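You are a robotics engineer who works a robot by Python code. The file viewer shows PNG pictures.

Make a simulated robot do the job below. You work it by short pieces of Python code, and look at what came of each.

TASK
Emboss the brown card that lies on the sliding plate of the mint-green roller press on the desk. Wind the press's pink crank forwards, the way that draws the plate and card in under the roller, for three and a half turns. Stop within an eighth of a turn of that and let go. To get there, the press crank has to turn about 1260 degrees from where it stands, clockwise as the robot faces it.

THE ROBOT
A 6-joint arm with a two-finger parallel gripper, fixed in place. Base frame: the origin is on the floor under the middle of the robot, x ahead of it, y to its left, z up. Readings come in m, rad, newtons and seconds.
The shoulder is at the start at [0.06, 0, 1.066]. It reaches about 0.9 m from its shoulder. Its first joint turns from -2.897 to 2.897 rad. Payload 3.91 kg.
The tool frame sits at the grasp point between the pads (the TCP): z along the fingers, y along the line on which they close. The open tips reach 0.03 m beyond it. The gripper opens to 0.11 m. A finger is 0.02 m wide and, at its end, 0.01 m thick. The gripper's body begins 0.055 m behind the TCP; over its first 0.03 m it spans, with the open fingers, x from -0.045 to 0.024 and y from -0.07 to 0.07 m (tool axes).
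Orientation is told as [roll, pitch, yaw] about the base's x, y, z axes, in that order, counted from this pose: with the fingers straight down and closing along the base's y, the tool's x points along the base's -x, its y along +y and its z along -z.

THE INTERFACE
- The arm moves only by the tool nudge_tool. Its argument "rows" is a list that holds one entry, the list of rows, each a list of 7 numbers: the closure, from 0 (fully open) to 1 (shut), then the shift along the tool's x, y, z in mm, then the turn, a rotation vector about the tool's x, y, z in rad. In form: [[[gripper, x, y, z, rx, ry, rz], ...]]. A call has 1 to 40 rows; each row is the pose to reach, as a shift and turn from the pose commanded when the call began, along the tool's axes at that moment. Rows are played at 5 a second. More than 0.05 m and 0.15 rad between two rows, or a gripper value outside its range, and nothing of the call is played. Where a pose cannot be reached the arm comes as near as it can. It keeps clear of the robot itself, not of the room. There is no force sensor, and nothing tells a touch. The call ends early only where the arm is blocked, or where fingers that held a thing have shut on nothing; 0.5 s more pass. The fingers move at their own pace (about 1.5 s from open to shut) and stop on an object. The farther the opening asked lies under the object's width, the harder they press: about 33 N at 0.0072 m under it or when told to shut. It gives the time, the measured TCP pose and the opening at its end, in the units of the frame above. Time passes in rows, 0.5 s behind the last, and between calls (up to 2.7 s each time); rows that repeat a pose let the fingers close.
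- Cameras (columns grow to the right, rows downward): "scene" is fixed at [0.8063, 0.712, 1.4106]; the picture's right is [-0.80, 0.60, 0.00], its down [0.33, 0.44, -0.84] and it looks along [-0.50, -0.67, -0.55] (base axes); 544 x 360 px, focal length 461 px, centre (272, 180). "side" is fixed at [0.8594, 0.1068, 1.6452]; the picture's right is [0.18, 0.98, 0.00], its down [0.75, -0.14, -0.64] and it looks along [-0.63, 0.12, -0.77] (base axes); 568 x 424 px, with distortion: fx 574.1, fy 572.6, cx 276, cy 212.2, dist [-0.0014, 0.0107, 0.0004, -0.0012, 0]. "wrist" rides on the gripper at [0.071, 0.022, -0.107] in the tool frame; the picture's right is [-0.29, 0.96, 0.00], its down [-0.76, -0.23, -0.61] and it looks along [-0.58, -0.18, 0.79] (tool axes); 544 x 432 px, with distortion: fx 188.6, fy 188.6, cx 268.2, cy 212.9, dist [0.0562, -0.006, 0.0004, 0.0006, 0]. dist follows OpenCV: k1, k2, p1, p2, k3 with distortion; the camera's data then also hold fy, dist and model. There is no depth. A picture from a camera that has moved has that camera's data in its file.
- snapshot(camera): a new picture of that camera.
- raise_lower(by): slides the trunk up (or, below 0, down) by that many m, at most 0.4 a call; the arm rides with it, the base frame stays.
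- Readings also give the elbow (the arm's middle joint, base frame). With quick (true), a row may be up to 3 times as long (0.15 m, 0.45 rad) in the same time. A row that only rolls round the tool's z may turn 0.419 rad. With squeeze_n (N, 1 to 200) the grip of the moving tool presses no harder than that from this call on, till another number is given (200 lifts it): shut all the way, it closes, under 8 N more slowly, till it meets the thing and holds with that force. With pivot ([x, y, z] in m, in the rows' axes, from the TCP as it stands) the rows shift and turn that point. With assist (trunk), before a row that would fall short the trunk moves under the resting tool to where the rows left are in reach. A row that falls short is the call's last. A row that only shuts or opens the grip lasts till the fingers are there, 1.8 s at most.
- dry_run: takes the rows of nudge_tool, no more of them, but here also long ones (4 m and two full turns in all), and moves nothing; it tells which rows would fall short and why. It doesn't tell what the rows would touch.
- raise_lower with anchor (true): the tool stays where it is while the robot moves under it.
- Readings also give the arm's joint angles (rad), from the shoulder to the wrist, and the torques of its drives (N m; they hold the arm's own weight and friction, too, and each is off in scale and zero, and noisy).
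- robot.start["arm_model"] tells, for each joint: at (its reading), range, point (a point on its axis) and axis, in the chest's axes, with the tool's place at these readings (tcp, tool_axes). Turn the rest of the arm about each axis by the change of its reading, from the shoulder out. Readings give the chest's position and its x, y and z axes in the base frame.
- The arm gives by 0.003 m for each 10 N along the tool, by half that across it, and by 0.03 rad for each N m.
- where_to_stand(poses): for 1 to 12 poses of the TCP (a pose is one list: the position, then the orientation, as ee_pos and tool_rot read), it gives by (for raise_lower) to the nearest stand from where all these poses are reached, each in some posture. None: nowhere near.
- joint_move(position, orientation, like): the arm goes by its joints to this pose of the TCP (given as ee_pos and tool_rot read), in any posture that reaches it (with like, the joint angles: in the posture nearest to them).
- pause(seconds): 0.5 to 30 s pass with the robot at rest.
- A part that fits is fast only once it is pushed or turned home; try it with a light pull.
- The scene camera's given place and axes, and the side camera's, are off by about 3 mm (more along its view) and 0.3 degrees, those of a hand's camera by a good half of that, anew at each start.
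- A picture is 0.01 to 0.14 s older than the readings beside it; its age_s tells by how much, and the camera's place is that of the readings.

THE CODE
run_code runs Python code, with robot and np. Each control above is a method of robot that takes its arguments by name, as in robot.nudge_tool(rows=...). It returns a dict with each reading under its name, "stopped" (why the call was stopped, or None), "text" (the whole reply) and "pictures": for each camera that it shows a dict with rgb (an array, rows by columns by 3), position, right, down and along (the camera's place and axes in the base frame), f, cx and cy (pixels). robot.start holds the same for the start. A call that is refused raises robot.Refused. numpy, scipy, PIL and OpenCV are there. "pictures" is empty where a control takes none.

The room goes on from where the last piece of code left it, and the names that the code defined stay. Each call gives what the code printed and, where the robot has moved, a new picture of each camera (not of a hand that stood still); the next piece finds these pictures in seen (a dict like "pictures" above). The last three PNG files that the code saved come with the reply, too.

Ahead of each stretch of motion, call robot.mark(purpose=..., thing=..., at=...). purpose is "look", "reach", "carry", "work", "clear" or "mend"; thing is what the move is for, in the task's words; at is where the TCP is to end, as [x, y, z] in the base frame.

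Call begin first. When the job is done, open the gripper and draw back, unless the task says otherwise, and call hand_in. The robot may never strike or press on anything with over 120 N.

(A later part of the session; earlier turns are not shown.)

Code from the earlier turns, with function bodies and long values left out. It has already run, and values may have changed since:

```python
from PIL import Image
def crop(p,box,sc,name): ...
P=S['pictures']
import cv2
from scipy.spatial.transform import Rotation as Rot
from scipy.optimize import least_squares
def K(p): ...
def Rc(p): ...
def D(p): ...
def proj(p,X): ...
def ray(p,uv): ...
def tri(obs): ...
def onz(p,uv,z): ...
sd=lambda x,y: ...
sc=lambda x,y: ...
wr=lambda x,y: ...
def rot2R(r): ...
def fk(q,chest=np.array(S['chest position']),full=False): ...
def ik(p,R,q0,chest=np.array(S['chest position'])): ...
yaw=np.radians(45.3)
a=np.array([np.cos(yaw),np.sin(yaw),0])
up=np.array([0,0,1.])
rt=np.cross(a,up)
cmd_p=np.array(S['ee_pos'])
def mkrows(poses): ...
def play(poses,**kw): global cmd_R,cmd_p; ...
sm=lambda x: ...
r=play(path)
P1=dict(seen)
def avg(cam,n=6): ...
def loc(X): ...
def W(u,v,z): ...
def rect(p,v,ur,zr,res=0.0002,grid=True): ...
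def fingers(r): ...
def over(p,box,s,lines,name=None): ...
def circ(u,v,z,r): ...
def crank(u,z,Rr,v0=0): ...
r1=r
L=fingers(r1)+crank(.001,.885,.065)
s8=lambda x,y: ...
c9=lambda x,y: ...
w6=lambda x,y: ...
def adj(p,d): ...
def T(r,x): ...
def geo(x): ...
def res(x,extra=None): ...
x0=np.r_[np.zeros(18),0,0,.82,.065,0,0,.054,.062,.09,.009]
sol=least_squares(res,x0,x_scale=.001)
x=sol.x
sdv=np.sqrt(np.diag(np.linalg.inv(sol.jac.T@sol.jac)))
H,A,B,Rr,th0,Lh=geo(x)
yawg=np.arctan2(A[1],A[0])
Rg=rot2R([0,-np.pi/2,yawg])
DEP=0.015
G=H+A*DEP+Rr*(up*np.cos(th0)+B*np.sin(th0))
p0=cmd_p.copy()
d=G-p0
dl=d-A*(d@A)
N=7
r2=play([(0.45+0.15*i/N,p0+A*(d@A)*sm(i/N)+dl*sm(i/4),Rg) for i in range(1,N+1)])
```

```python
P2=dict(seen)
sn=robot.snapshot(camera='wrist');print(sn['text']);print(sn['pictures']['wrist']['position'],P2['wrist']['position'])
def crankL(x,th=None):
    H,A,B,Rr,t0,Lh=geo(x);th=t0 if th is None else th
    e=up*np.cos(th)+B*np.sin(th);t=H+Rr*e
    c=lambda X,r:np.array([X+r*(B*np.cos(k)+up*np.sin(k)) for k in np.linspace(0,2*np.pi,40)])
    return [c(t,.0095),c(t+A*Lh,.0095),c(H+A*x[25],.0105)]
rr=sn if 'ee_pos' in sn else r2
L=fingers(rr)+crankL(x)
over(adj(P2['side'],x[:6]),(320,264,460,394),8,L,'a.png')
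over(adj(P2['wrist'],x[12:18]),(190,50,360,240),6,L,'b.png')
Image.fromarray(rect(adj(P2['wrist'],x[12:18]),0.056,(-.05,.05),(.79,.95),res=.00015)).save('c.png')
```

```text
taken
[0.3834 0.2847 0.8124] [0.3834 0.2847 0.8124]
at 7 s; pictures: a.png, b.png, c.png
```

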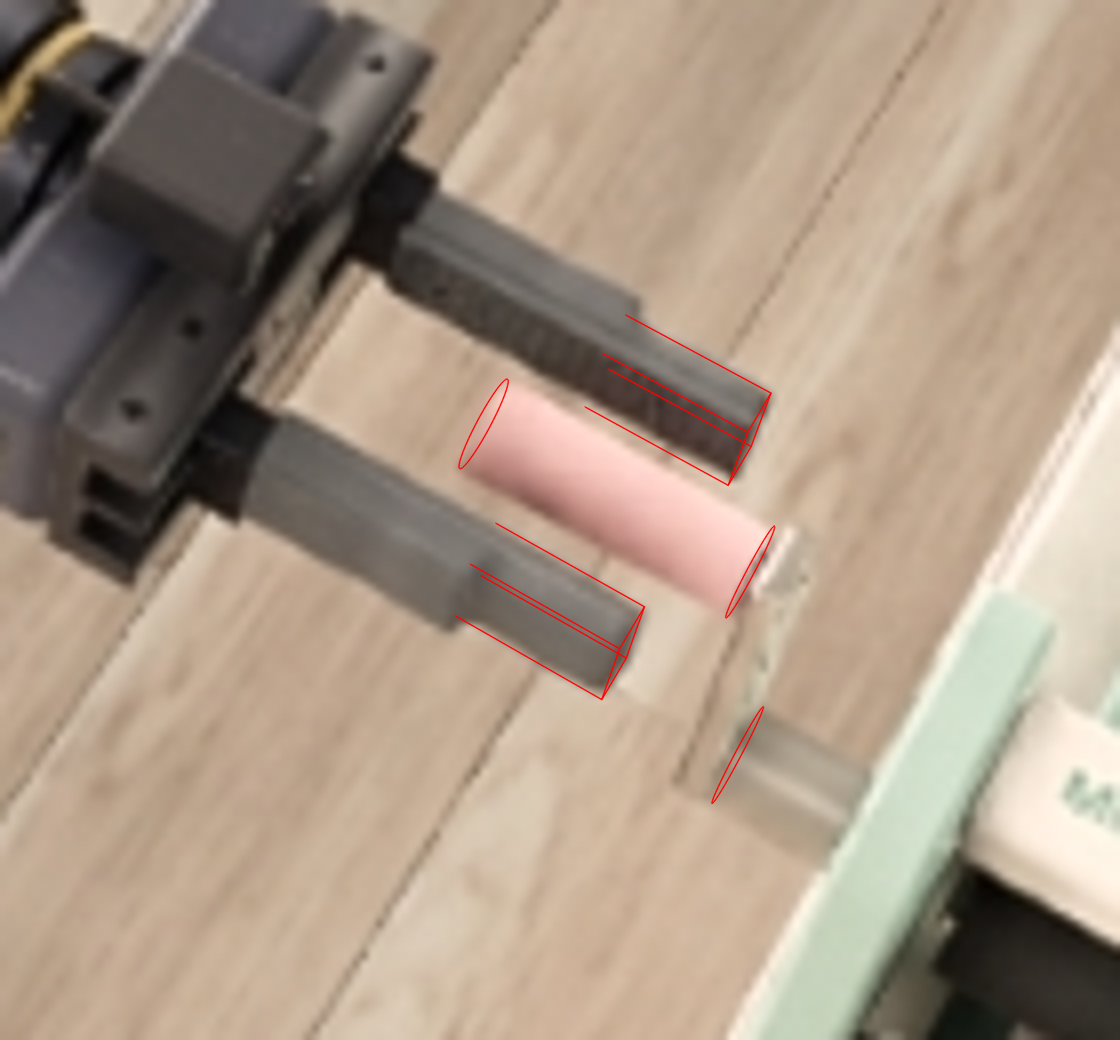

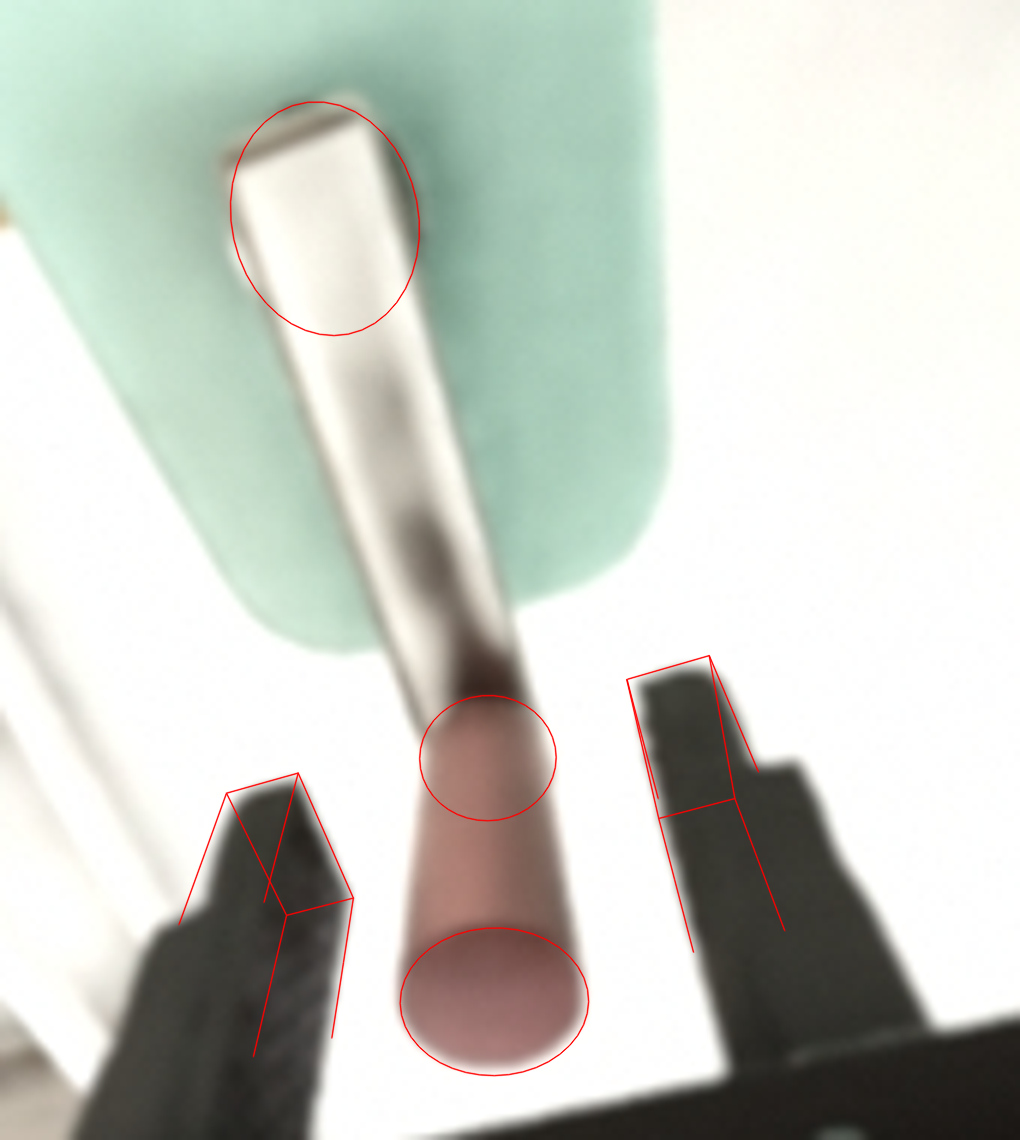

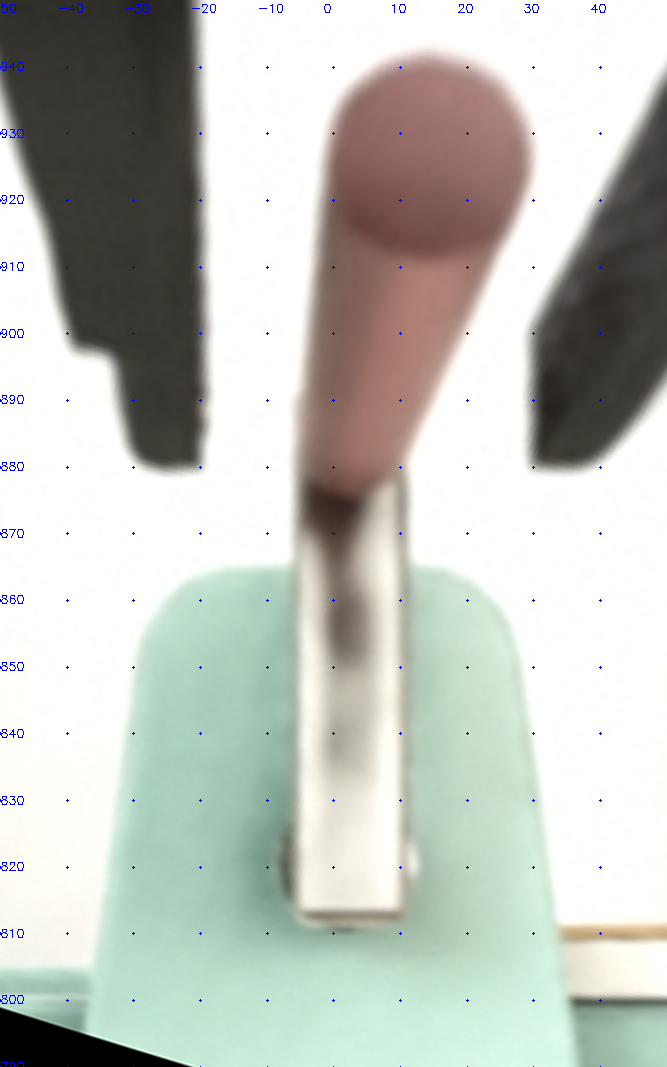

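```python
def state(r):
    d=np.array(r['ee_pos'])-H
    print('angle',np.degrees(np.arctan2(d@B,d[2]))%360,'radius',np.hypot(d@B,d[2]),'depth',d@A,'opening',r['opening'])
def cp(deg): t=np.radians(deg);return H+A*DEP+0.0632*(up*np.cos(t)+B*np.sin(t))
def prof(d0,d1,n):
    w=np.ones(n);w[0]=w[-1]=.4;w[1]=w[-2]=.8
    return d0+(d1-d0)*np.cumsum(w)/w.sum()
robot.mark(purpose="reach",thing="pink crank",at=[float(v) for v in G])
r3=play([(1.0,cmd_p,Rg)]);state(r3)
if r3['stopped'] is None and 0.014<r3['opening']<0.022:
    robot.mark(purpose="work",thing="pink crank",at=[float(v) for v in cp(180)])
    r4=play([(1.0,cp(d),Rg) for d in prof(0,180,16)]);state(r4)
```

```text
clock: 8.0
ee_pos: [0.4729, 0.3441, 0.8825]
tool_rot: [-0.407, -1.566, 1.196]
opening: 0.0188
joint angles: [-0.641, 1.21, 0.0, 1.833, -0.15, -1.47, 0.012]
joint torques: [0.3, -15.78, 0.4, -0.94, -0.12, -1.01, -0.03]
elbow: [0.3244, 0.1979, 1.2239]
joints allow a turn about the tool's z of: [2.967, -2.967]
trunk travel left (down, up): [-0.506, 0.084]
chest position: [0.0015, 0.0002, 1.065]
chest axes: [[1.0, 0.0, -0.0007], [0.0, 1.0, -0.0012], [0.0007, 0.0012, 1.0]]
stopped None err mm [-0.8147 -2.4559 -1.0461] rot [-0.0045  0.0018  0.0007]
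angle 0.6477908240556435 radius 0.06183884173545571 depth 0.012684010366091536 opening 0.0188
clock: 11.5
ee_pos: [0.4742, 0.3433, 0.7531]
tool_rot: [0.328, -1.559, 0.456]
opening: 0.0189
joint angles: [-0.634, 1.578, 0.0, 1.567, -0.152, -1.564, 0.003]
joint torques: [-1.51, -22.04, 0.5, -1.14, -0.95, -3.32, -0.23]
elbow: [0.3536, 0.2135, 1.0925]
joints allow a turn about the tool's z of: [2.967, -2.967]
trunk travel left (down, up): [-0.506, 0.084]
chest position: [0.0032, 0.0021, 1.0655]
chest axes: [[1.0, 0.0005, -0.0016], [-0.0005, 1.0, -0.0016], [0.0016, 0.0016, 1.0]]
stopped None err mm [ 0.163  -2.9354 -4.3651] rot [-0.0052  0.0106 -0.0043]
angle 178.14766838278672 radius 0.06760043490076845 depth 0.013033215086725648 opening 0.0189
at 12 s; pictures: scene, wrist, side
```

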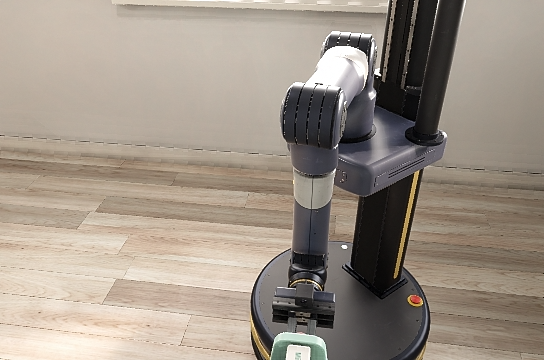

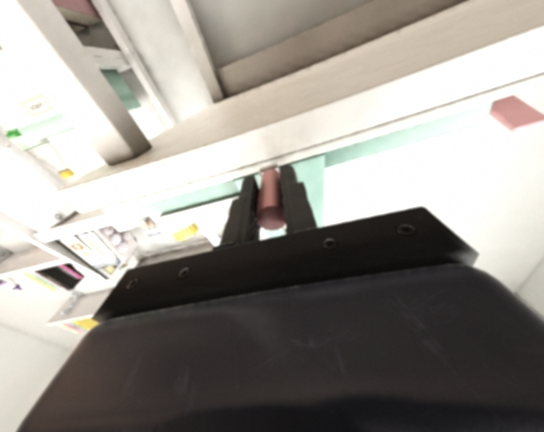

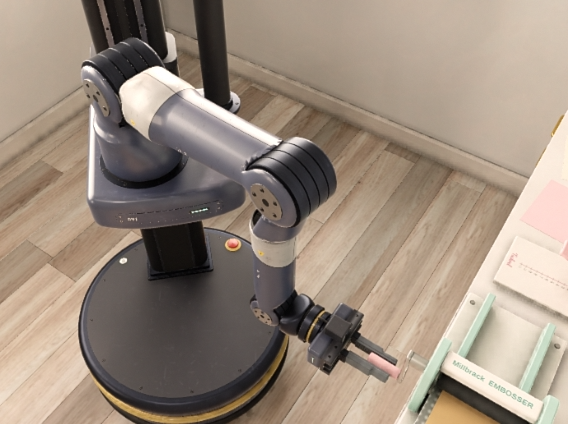

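```python
P3=dict(seen)
def force(r):
    q=np.array(r['joint angles']);p,R,pts,axs=fk(q,np.array(r['chest position']),True)
    tq=np.array(r['joint torques'])
    return 'Fz~%.1f Flat~%.1f / %.1f'%((tq[5]+1.03)/.21,(tq[4]+.1)/.21,(tq[0]-.3)/.54)
print(force(r3),force(r4))
L=fingers(r4)+crankL(x,np.pi)
over(adj(P3['side'],x[:6]),(340,304,500,424),7,L,'a.png')
over(adj(P3['wrist'],x[12:18]),(210,140,330,250),8,L,'b.png')
```

```text
Fz~0.1 Flat~-0.1 / 0.0 Fz~-10.9 Flat~-4.0 / -3.4
at 12 s; pictures: a.png, b.png
```

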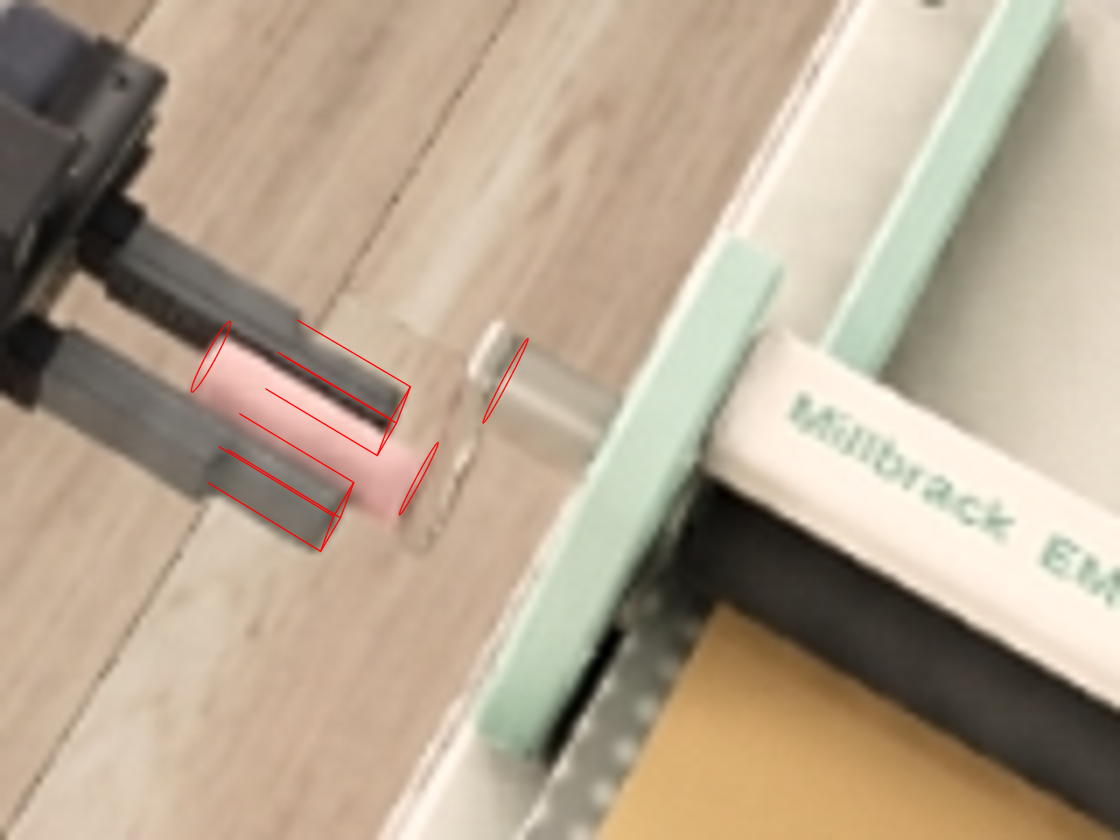

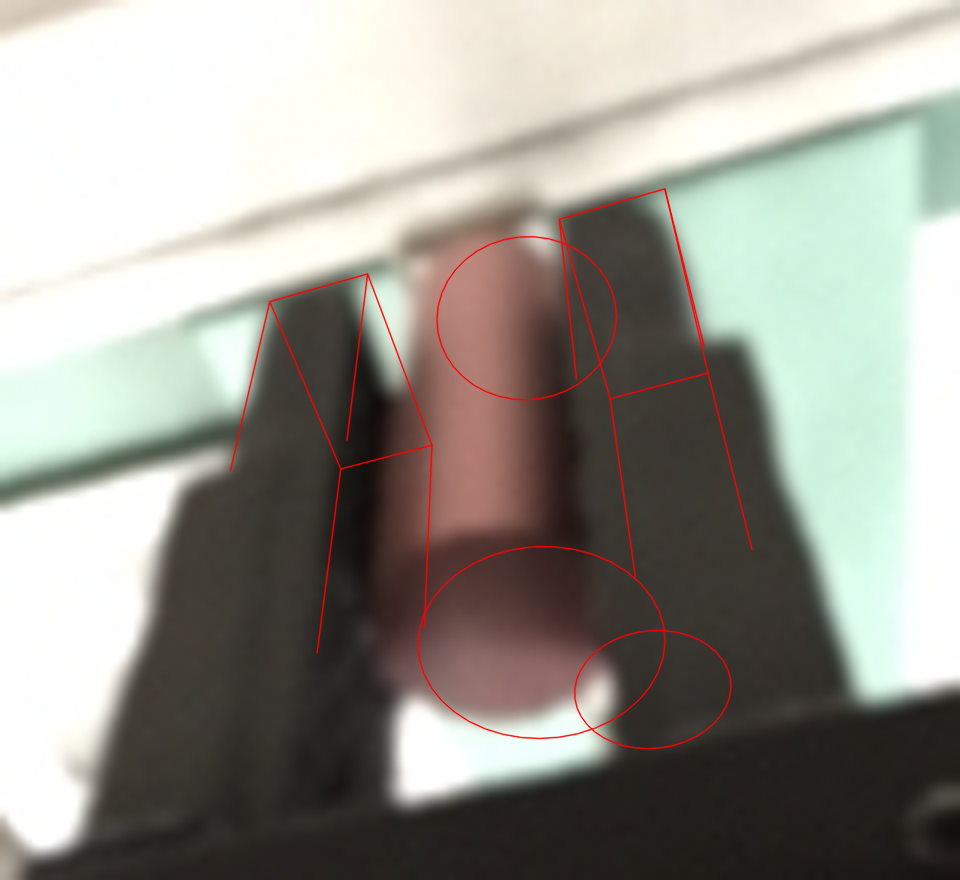

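```python
H=np.array([H[0],H[1],0.8192]);RC=0.0645
def cp(deg): t=np.radians(deg);return H+A*DEP+RC*(up*np.cos(t)+B*np.sin(t))
robot.mark(purpose="work",thing="pink crank",at=[float(v) for v in cp(360)])
r5=play([(1.0,cp(d),Rg) for d in prof(180,360,16)]);state(r5);print(force(r5))
w=robot.snapshot(camera='wrist')['pictures']['wrist'];s=robot.snapshot(camera='side')['pictures']['side']
over(adj(s,x[:6]),(340,284,568,424),5,[],'a.png')
over(adj(w,x[12:18]),(210,140,330,250),8,fingers(r5),'b.png')
```

```text
clock: 15.7
ee_pos: [0.4739, 0.3462, 0.9037]
tool_rot: [-3.062, -1.559, -2.43]
opening: 0.0003
joint angles: [-0.634, 1.157, 0.0, 1.852, -0.159, -1.454, 0.019]
joint torques: [-0.1, -13.11, 0.34, -0.42, -0.24, -0.17, -0.11]
elbow: [0.3219, 0.1903, 1.2395]
joints allow a turn about the tool's z of: [2.967, -2.967]
trunk travel left (down, up): [-0.506, 0.084]
chest position: [0.0005, 0.0014, 1.0653]
chest axes: [[1.0, 0.0, -0.0005], [0.0, 1.0, -0.0009], [0.0005, 0.0009, 1.0]]
stopped in row 16: the held thing left the tool; the commanded pose is now the measured one
stopped stopped in row 16: the held thing left the tool; the commanded pose is now the measured one err mm [-0.137  -0.0354 20.    ] rot [ 0.0077 -0.0089  0.0029]
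angle 359.951005861197 radius 0.08450003089369368 depth 0.014878309075588318 opening 0.0003
Fz~4.1 Flat~-0.7 / -0.7
at 16 s; pictures: scene, wrist, side, a.png, b.png
```

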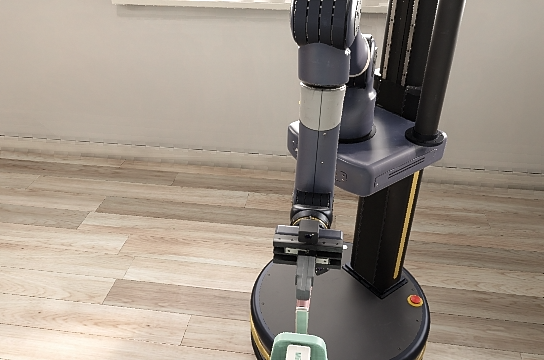

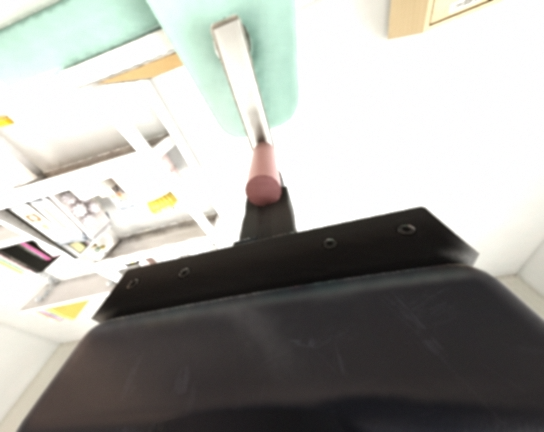

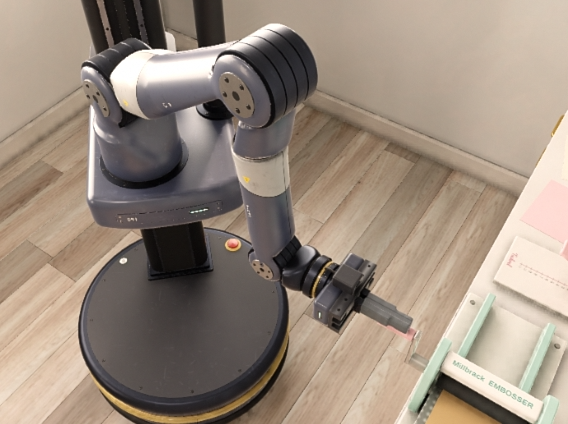

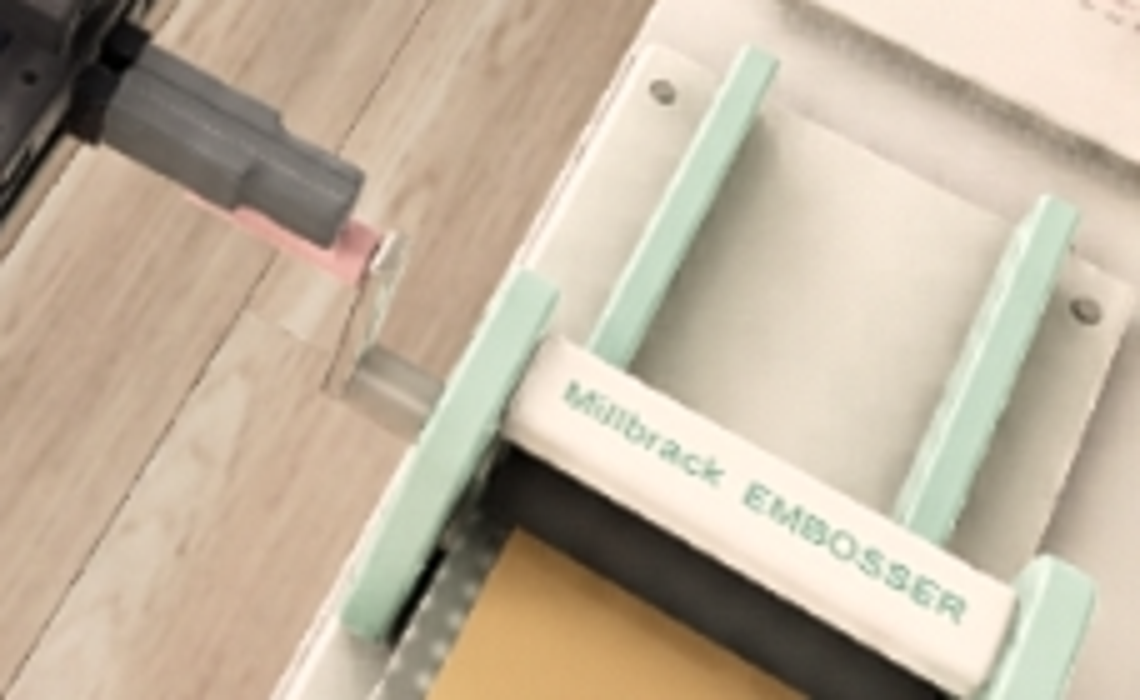

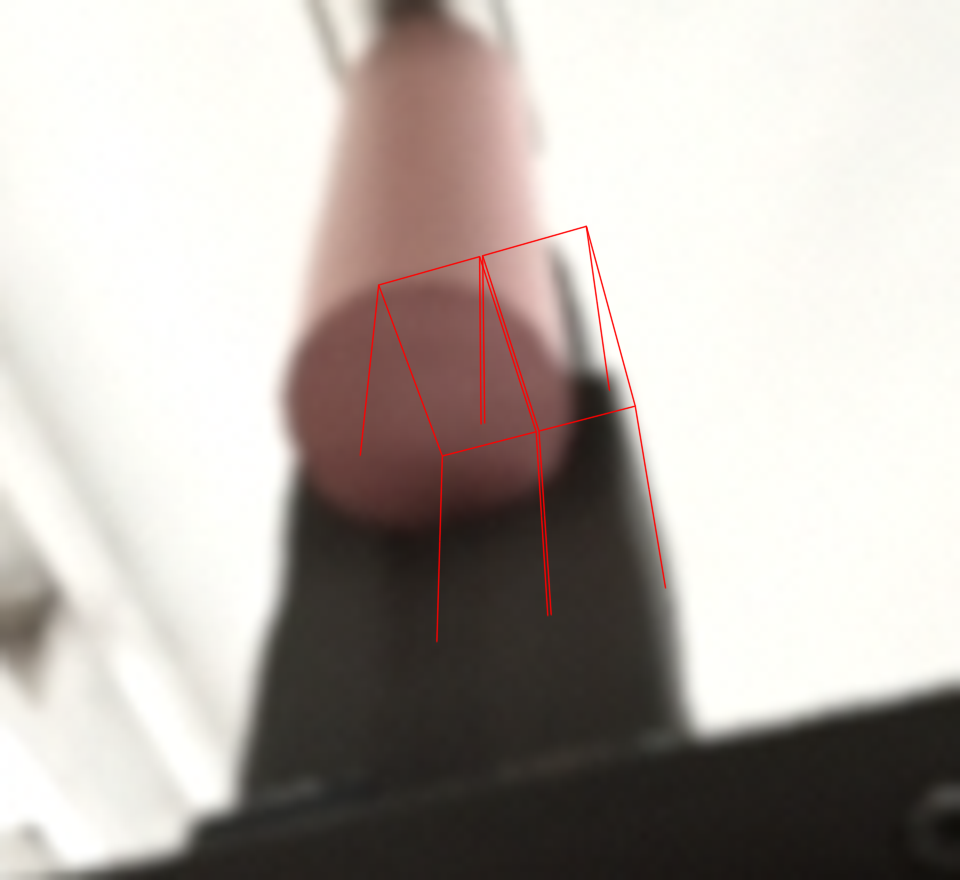

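```python
P4=dict(seen)
cmd_p=np.array(r5['ee_pos']);cmd_R=rot2R(r5['tool_rot'])
ims=[rect(adj(p['wrist'],x[12:18]),0.115,(-.15,.27),(.76,.84),res=.0003) for p in (P1,P2,P3,P4)]
Image.fromarray(np.vstack(ims)).save('a.png')
Image.fromarray(rect(adj(P4['wrist'],x[12:18]),0.056,(-.05,.05),(.79,.95),res=.0002)).save('b.png')
def top(p,z,ur,vr,res=.0003):
    us=np.arange(ur[0],ur[1],res);vs=np.arange(vr[1],vr[0],-res);U,V=np.meshgrid(us,vs)
    X=W(0,0,z)+U[...,None]*rt+V[...,None]*a
    uv=proj(p,X.reshape(-1,3)).reshape(U.shape+(2,)).astype(np.float32)
    im=cv2.remap(p['rgb'],uv[...,0],uv[...,1],cv2.INTER_CUBIC)
    for u in np.arange(np.ceil(ur[0]*50),ur[1]*50):
        c=int((u/50-ur[0])/res);cv2.line(im,(c,0),(c,6),(0,0,255));cv2.putText(im,str(int(u*20)),(c-10,18),0,.4,(0,0,255))
    return im
Image.fromarray(np.vstack([top(adj(p['side'],x[:6]),.806,(-.2,.12),(.08,.18)) for p in (P1,P3,P4)])).save('c.png')
```

```text
at 16 s; pictures: a.png, b.png, c.png
```

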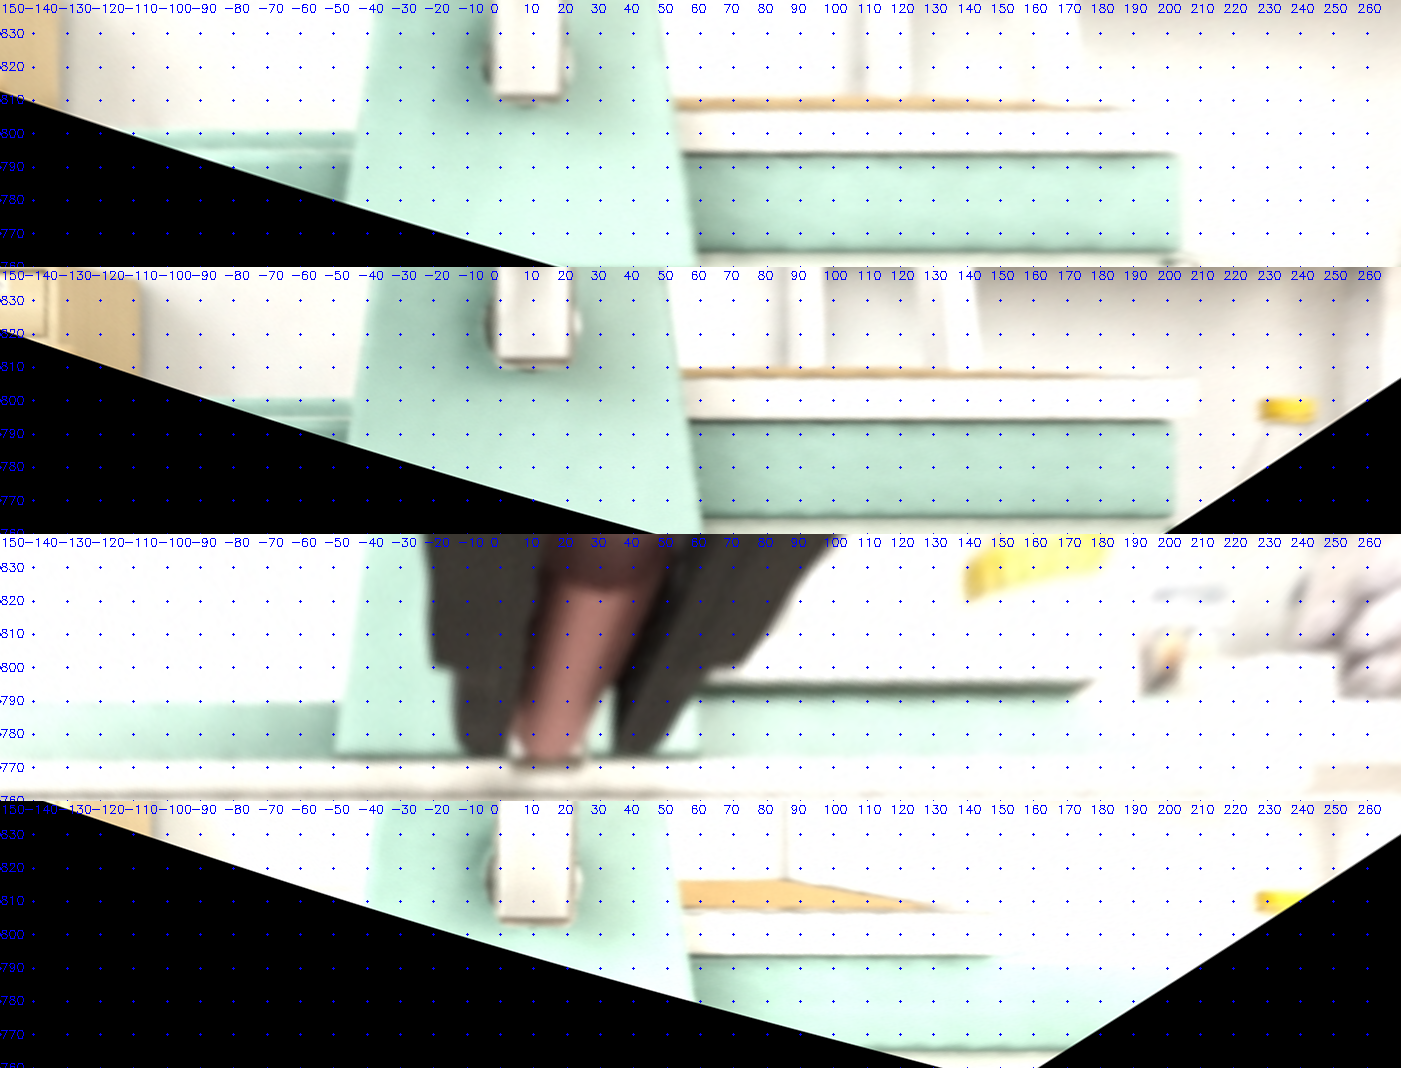

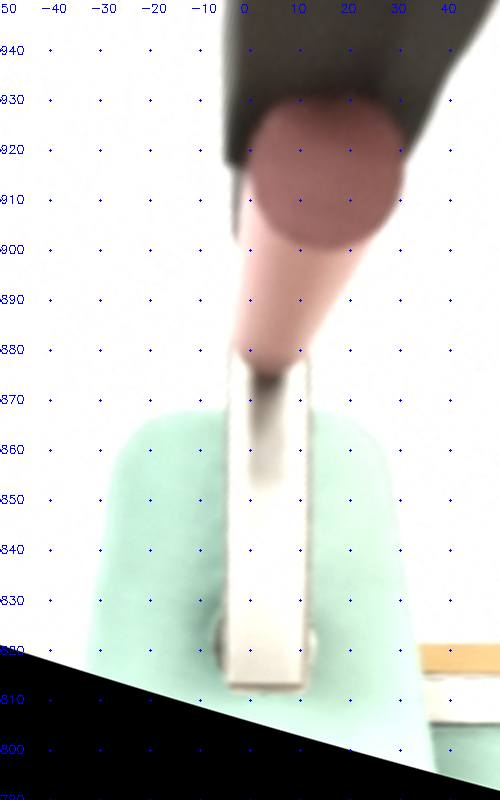

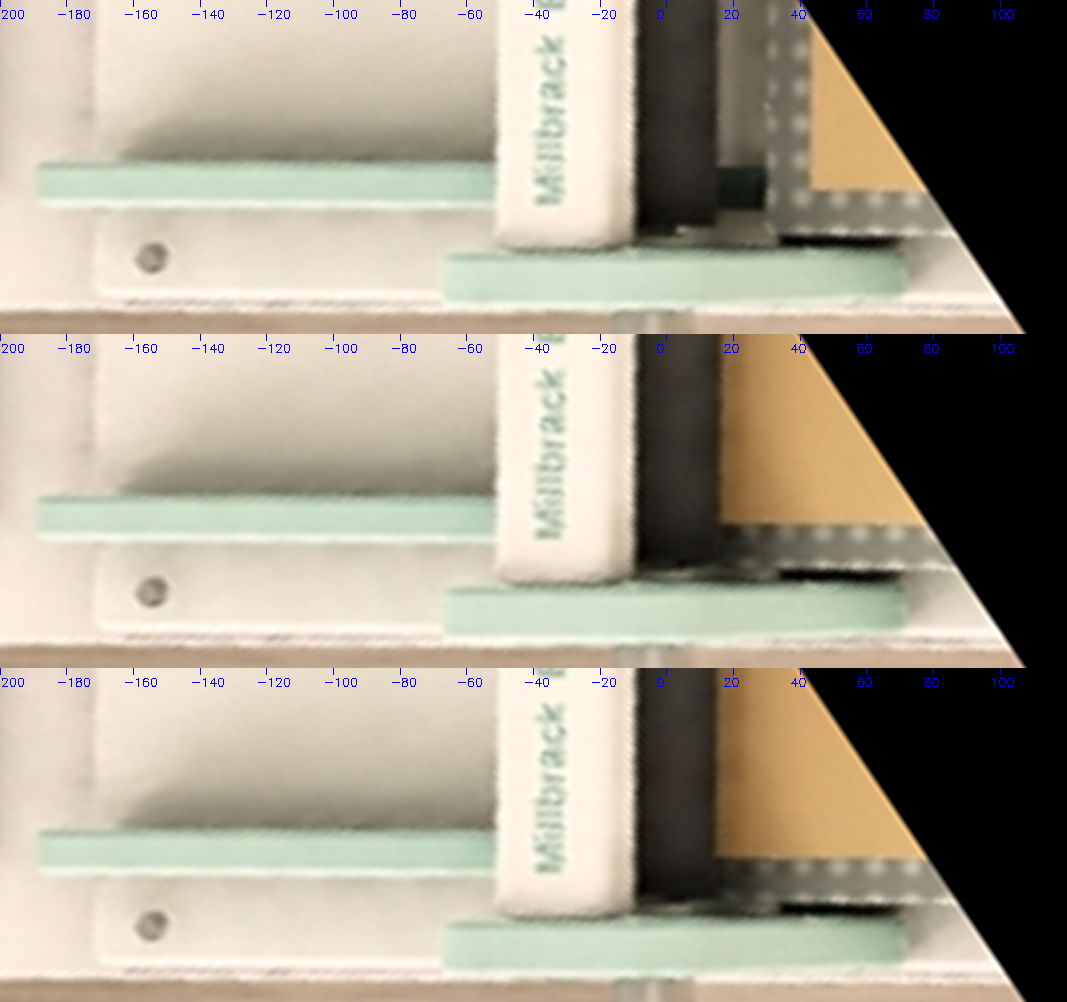

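```python
def mkrows(poses):
    rows=[];last=np.zeros(3)
    for g,p,R in poses:
        v=Rot.from_matrix(cmd_R.T@R).as_rotvec();n=np.linalg.norm(v)
        if n>1e-6: v=min([v,v-v/n*2*np.pi],key=lambda w:np.linalg.norm(w-last))
        last=v;rows.append([float(g)]+[float(k) for k in cmd_R.T@(p-cmd_p)*1000]+[float(k) for k in v])
    return rows
H[2]=0.8203;RC=0.0637
Rr_=lambda deg:Rg@Rot.from_rotvec([0,0,np.radians(deg)]).as_matrix()
OP=0.6
p0=cmd_p.copy();p1=cp(360.5)
path=[(OP,p0,cmd_R)]+[(OP,p0+(p1-p0)*s,Rr_(d)) for s,d in((.3,-4),(.7,-12),(1,-20))]+[(OP,p1,Rr_(d)) for d in(-40,-63,-86,-109,-132,-154,-167)]
dr=robot.dry_run(rows=[mkrows(path)])['text'];print(dr)
dr2=robot.dry_run(rows=[mkrows(path+[(OP,cp(360.5+d),Rr_(-167+d)) for d in np.linspace(0,334,25)[1:]])])['text'];print(dr2)
if 'every row' in dr and 'every row' in dr2:
    robot.mark(purpose="mend",thing="pink crank",at=[float(v) for v in p1])
    r6=play(path);state(r6);print(force(r6))
    s=robot.snapshot(camera='side')['pictures']['side'];w=robot.snapshot(camera='wrist')['pictures']['wrist']
    over(adj(s,x[:6]),(320,264,460,394),6,fingers(r6)+crankL(x,0.01),'a.png')
    over(adj(w,x[12:18]),(210,140,330,250),6,fingers(r6)+crankL(x,0.01),'b.png')
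```

```text
every row is in reach
every row is in reach
clock: 19.1
ee_pos: [0.4756, 0.3449, 0.8806]
tool_rot: [-1.587, 1.343, 2.349]
opening: 0.044
joint angles: [-0.63, 1.22, 0.0, 1.819, -0.161, -1.475, -2.897]
joint torques: [0.58, -16.32, 0.24, -0.62, -0.04, -0.96, -0.09]
elbow: [0.3302, 0.195, 1.2203]
joints allow a turn about the tool's z of: [5.76, 0.0]
trunk travel left (down, up): [-0.506, 0.084]
chest position: [0.001, 0.0009, 1.0638]
chest axes: [[1.0, 0.0, -0.0008], [0.0, 1.0, -0.0012], [0.0008, 0.0012, 1.0]]
stopped None err mm [ 1.1687 -0.9434 -3.3976] rot [ 0.0032 -0.002   0.0057]
angle 1.947005088039222 radius 0.06033483254700599 depth 0.015154940354725487 opening 0.044
Fz~0.3 Flat~0.3 / 0.5
at 19 s; pictures: scene, wrist, side, a.png, b.png
```

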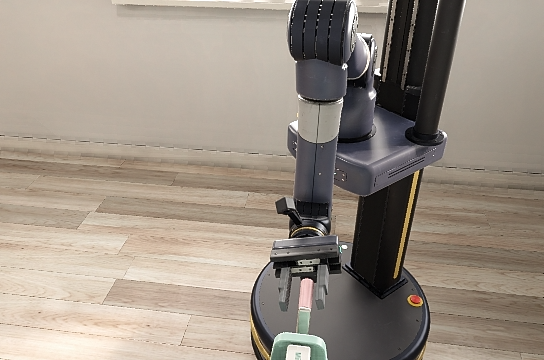

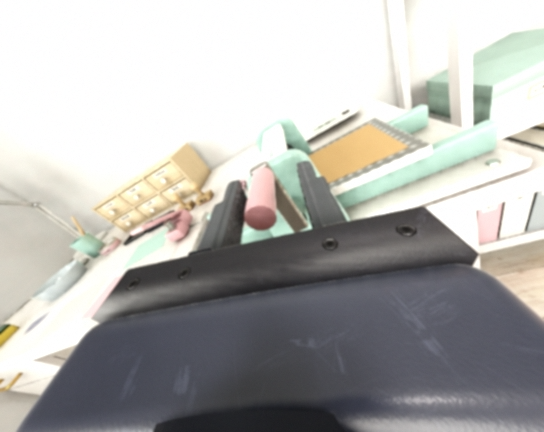

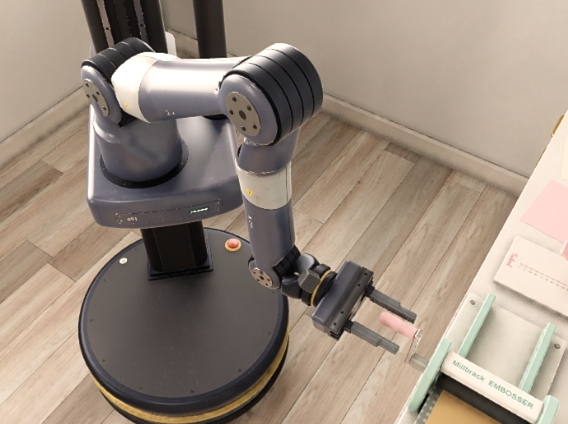

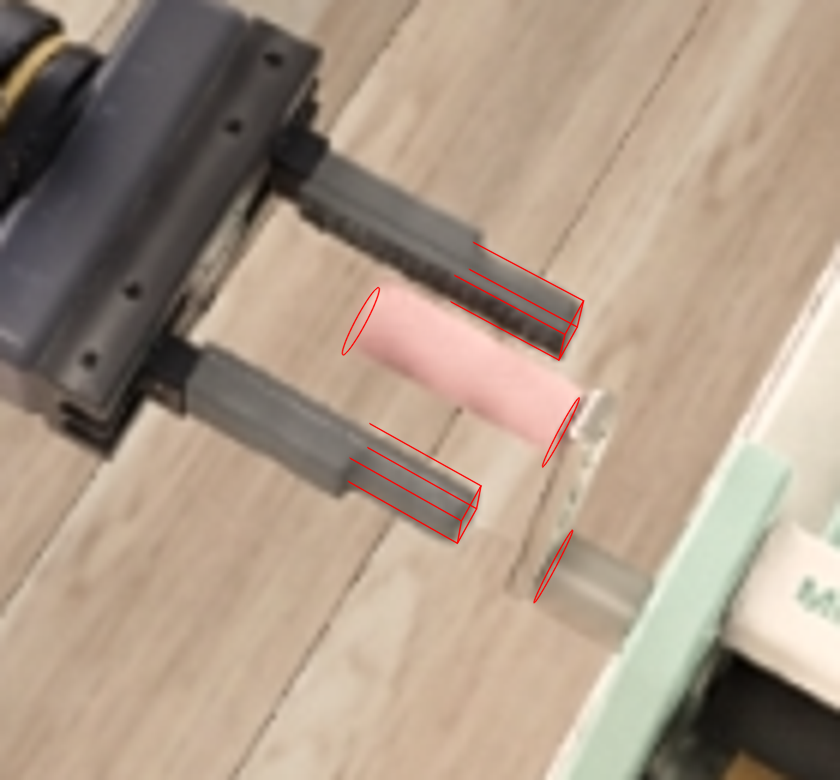

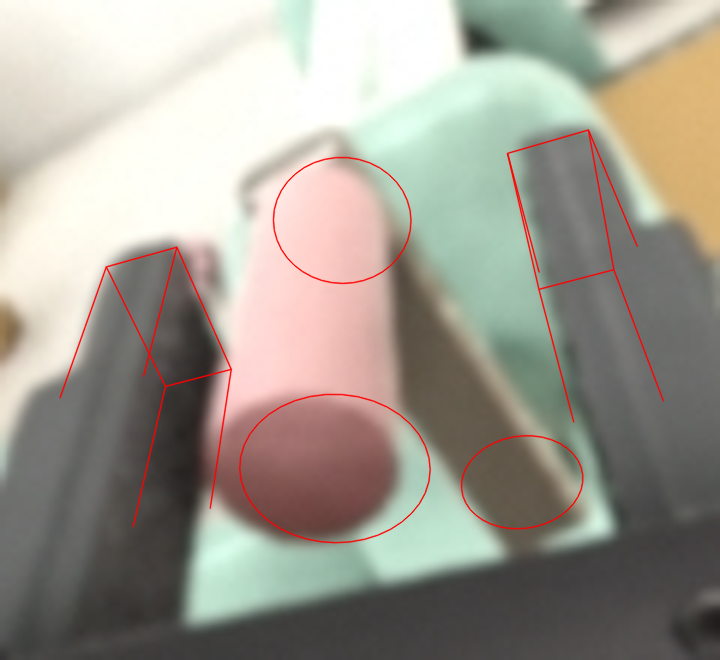

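```python
cmd_p=cmd_p+np.array([.0009,-.0005,-.0027])
def views(r,deg):
    s=robot.snapshot(camera='side')['pictures']['side'];w=robot.snapshot(camera='wrist')['pictures']['wrist']
    L=crankL(x,np.radians(deg))
    over(adj(s,x[:6]),(320,264,568,424),5,L,'a.png')
    over(adj(w,x[12:18]),(210,140,330,250),6,fingers(r)+L,'b.png')
def stroke(c0,r0,span):
    n=min(40,int(np.ceil(span/8.4))+1);w=np.ones(n);w[0]=w[-1]=min(1,max(.4,(span/8.5-(n-2))/2))
    ds=span*np.cumsum(w)/w.sum()
    robot.mark(purpose="work",thing="pink crank",at=[float(v) for v in cp(c0+span)])
    r=play([(1.0,cp(c0+d),Rr_(r0+d)) for d in ds]);state(r);print(force(r));return r
robot.mark(purpose="mend",thing="pink crank",at=[float(v) for v in cp(359)])
r7=play([(.7,cp(359),Rr_(-167)),(1.0,cp(359),Rr_(-167))]);state(r7);print(force(r7))
if r7['stopped'] is None and 0.016<r7['opening']<0.022:
    r8=stroke(359,-167,334);views(r8,693)
```

```text
clock: 19.8
ee_pos: [0.4754, 0.3462, 0.8837]
tool_rot: [-1.571, 1.345, 2.357]
opening: 0.0189
joint angles: [-0.641, 1.21, 0.0, 1.826, -0.148, -1.468, -2.901]
joint torques: [1.12, -15.26, 0.29, -0.62, 0.26, -0.75, -0.08]
elbow: [0.326, 0.197, 1.2241]
joints allow a turn about the tool's z of: [5.76, 0.0]
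trunk travel left (down, up): [-0.506, 0.084]
chest position: [0.0007, 0.0009, 1.0638]
chest axes: [[1.0, 0.0001, -0.0005], [-0.0001, 1.0, -0.0013], [0.0005, 0.0013, 1.0]]
stopped None err mm [ 2.1514 -0.8192 -0.2903] rot [-0.0007 -0.0008 -0.0019]
angle 0.895967890584123 radius 0.06340775252438853 depth 0.01593585959156384 opening 0.0189
Fz~1.3 Flat~1.7 / 1.5
clock: 28.2
ee_pos: [0.454, 0.3665, 0.8768]
tool_rot: [1.589, 1.35, -0.766]
opening: 0.0188
joint angles: [-0.728, 1.232, 0.0, 1.822, -0.059, -1.489, 2.925]
joint torques: [1.43, -16.7, 0.23, -1.58, 0.27, -1.25, -0.06]
elbow: [0.3088, 0.2207, 1.2154]
joints allow a turn about the tool's z of: [0.0, -5.934]
trunk travel left (down, up): [-0.506, 0.084]
chest position: [0.0006, 0.0009, 1.0638]
chest axes: [[1.0, 0.0, -0.0004], [0.0, 1.0, -0.0013], [0.0004, 0.0013, 1.0]]
stopped None err mm [ 0.4717 -0.1244 -0.2571] rot [ 0.0072  0.0015 -0.0013]
angle 333.23491672092376 radius 0.06327976754246366 depth 0.015244367541384196 opening 0.0188
Fz~-1.0 Flat~1.8 / 2.1
at 28 s; pictures: scene, wrist, side, a.png, b.png
```

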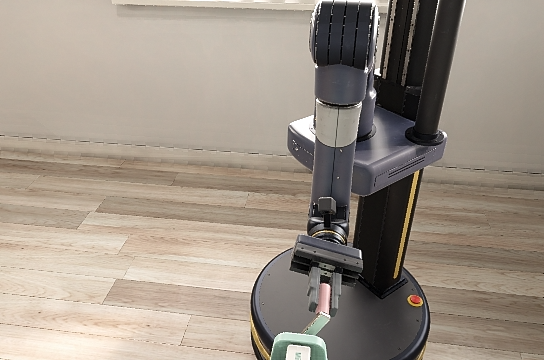

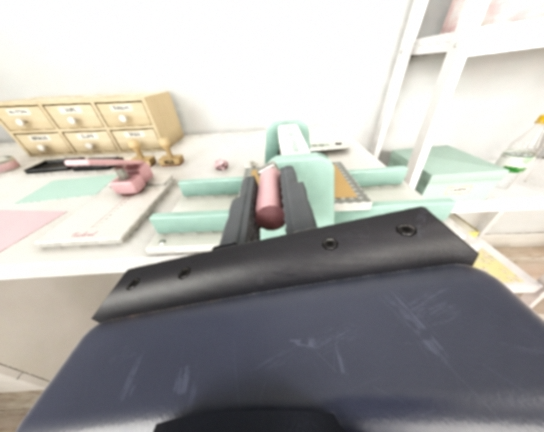

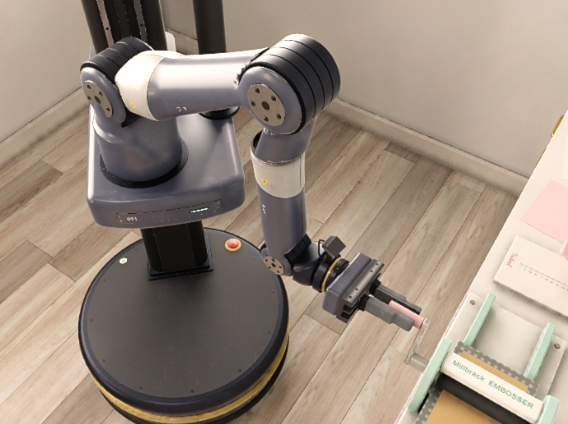

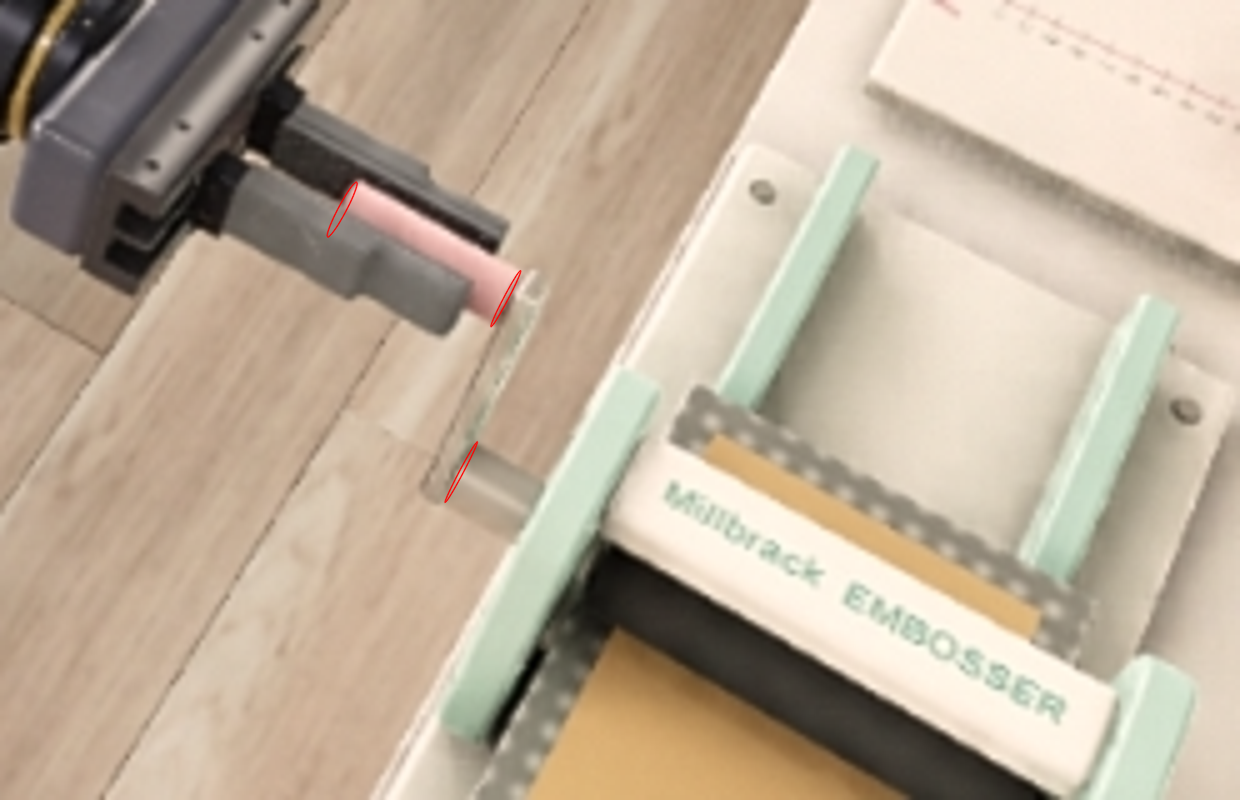

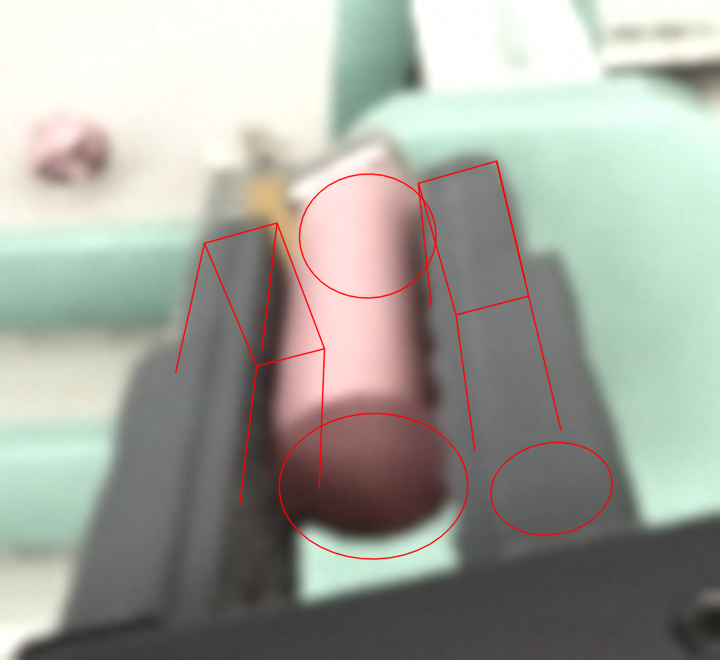

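```python
def pinkc():
    im=robot.snapshot(camera='wrist')['pictures']['wrist']['rgb'].astype(float)[160:245,235:305]
    m=(im[...,0]-im[...,1]>22)&(np.abs(im[...,1]-im[...,2])<16)
    ys,xs=np.nonzero(m);return np.array([xs.mean()+235,ys.mean()+160]),len(xs)
def rollback(c,r0,r1):
    span=r0-r1;n=int(np.ceil(span/23.5))+1;w=np.ones(n);w[0]=w[-1]=.5
    return play([(OP,cp(c),Rr_(r0-d)) for d in span*np.cumsum(w)/w.sum()])
c0=pinkc();print(c0)
robot.mark(purpose="reach",thing="pink crank",at=[float(v) for v in cp(693)])
r9=play([(OP,cmd_p,cmd_R)]);c1=pinkc();print(c1)
if np.linalg.norm(c1[0]-c0[0])<6:
    r10=rollback(693,167,-167);print(pinkc());views(r10,693)
```

```text
(array([268.7452, 198.8208]), 1295)
clock: 28.9
ee_pos: [0.4552, 0.3674, 0.8773]
tool_rot: [1.589, 1.349, -0.768]
opening: 0.0438
joint angles: [-0.724, 1.234, 0.0, 1.82, -0.063, -1.489, 2.927]
joint torques: [0.48, -15.24, 0.4, -0.43, -0.11, -1.06, -0.11]
elbow: [0.3114, 0.2217, 1.2133]
joints allow a turn about the tool's z of: [0.0, -5.934]
trunk travel left (down, up): [-0.506, 0.084]
chest position: [0.0009, 0.001, 1.0638]
chest axes: [[1.0, -0.0001, -0.0007], [0.0001, 1.0, -0.0013], [0.0007, 0.0013, 1.0]]
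stopped None err mm [1.6717 0.7756 0.2429] rot [ 0.0065  0.0008 -0.0033]
(array([269.086 , 200.8339]), 1523)
clock: 32.7
ee_pos: [0.4554, 0.3665, 0.8784]
tool_rot: [-1.581, 1.346, 2.349]
opening: 0.0438
joint angles: [-0.723, 1.232, 0.0, 1.824, -0.066, -1.489, -2.911]
joint torques: [0.16, -16.14, 0.45, -0.77, 0.03, -0.99, -0.02]
elbow: [0.31, 0.2201, 1.2155]
joints allow a turn about the tool's z of: [5.76, 0.0]
trunk travel left (down, up): [-0.506, 0.084]
chest position: [0.0009, 0.001, 1.0638]
chest axes: [[1.0, 0.0, -0.0006], [0.0, 1.0, -0.0013], [0.0006, 0.0013, 1.0]]
stopped None err mm [ 1.8717 -0.1244  1.3429] rot [ 0.0001 -0.0031 -0.0002]
(array([268.1597, 199.9939]), 1465)
at 33 s; pictures: scene, wrist, side, a.png, b.png
```

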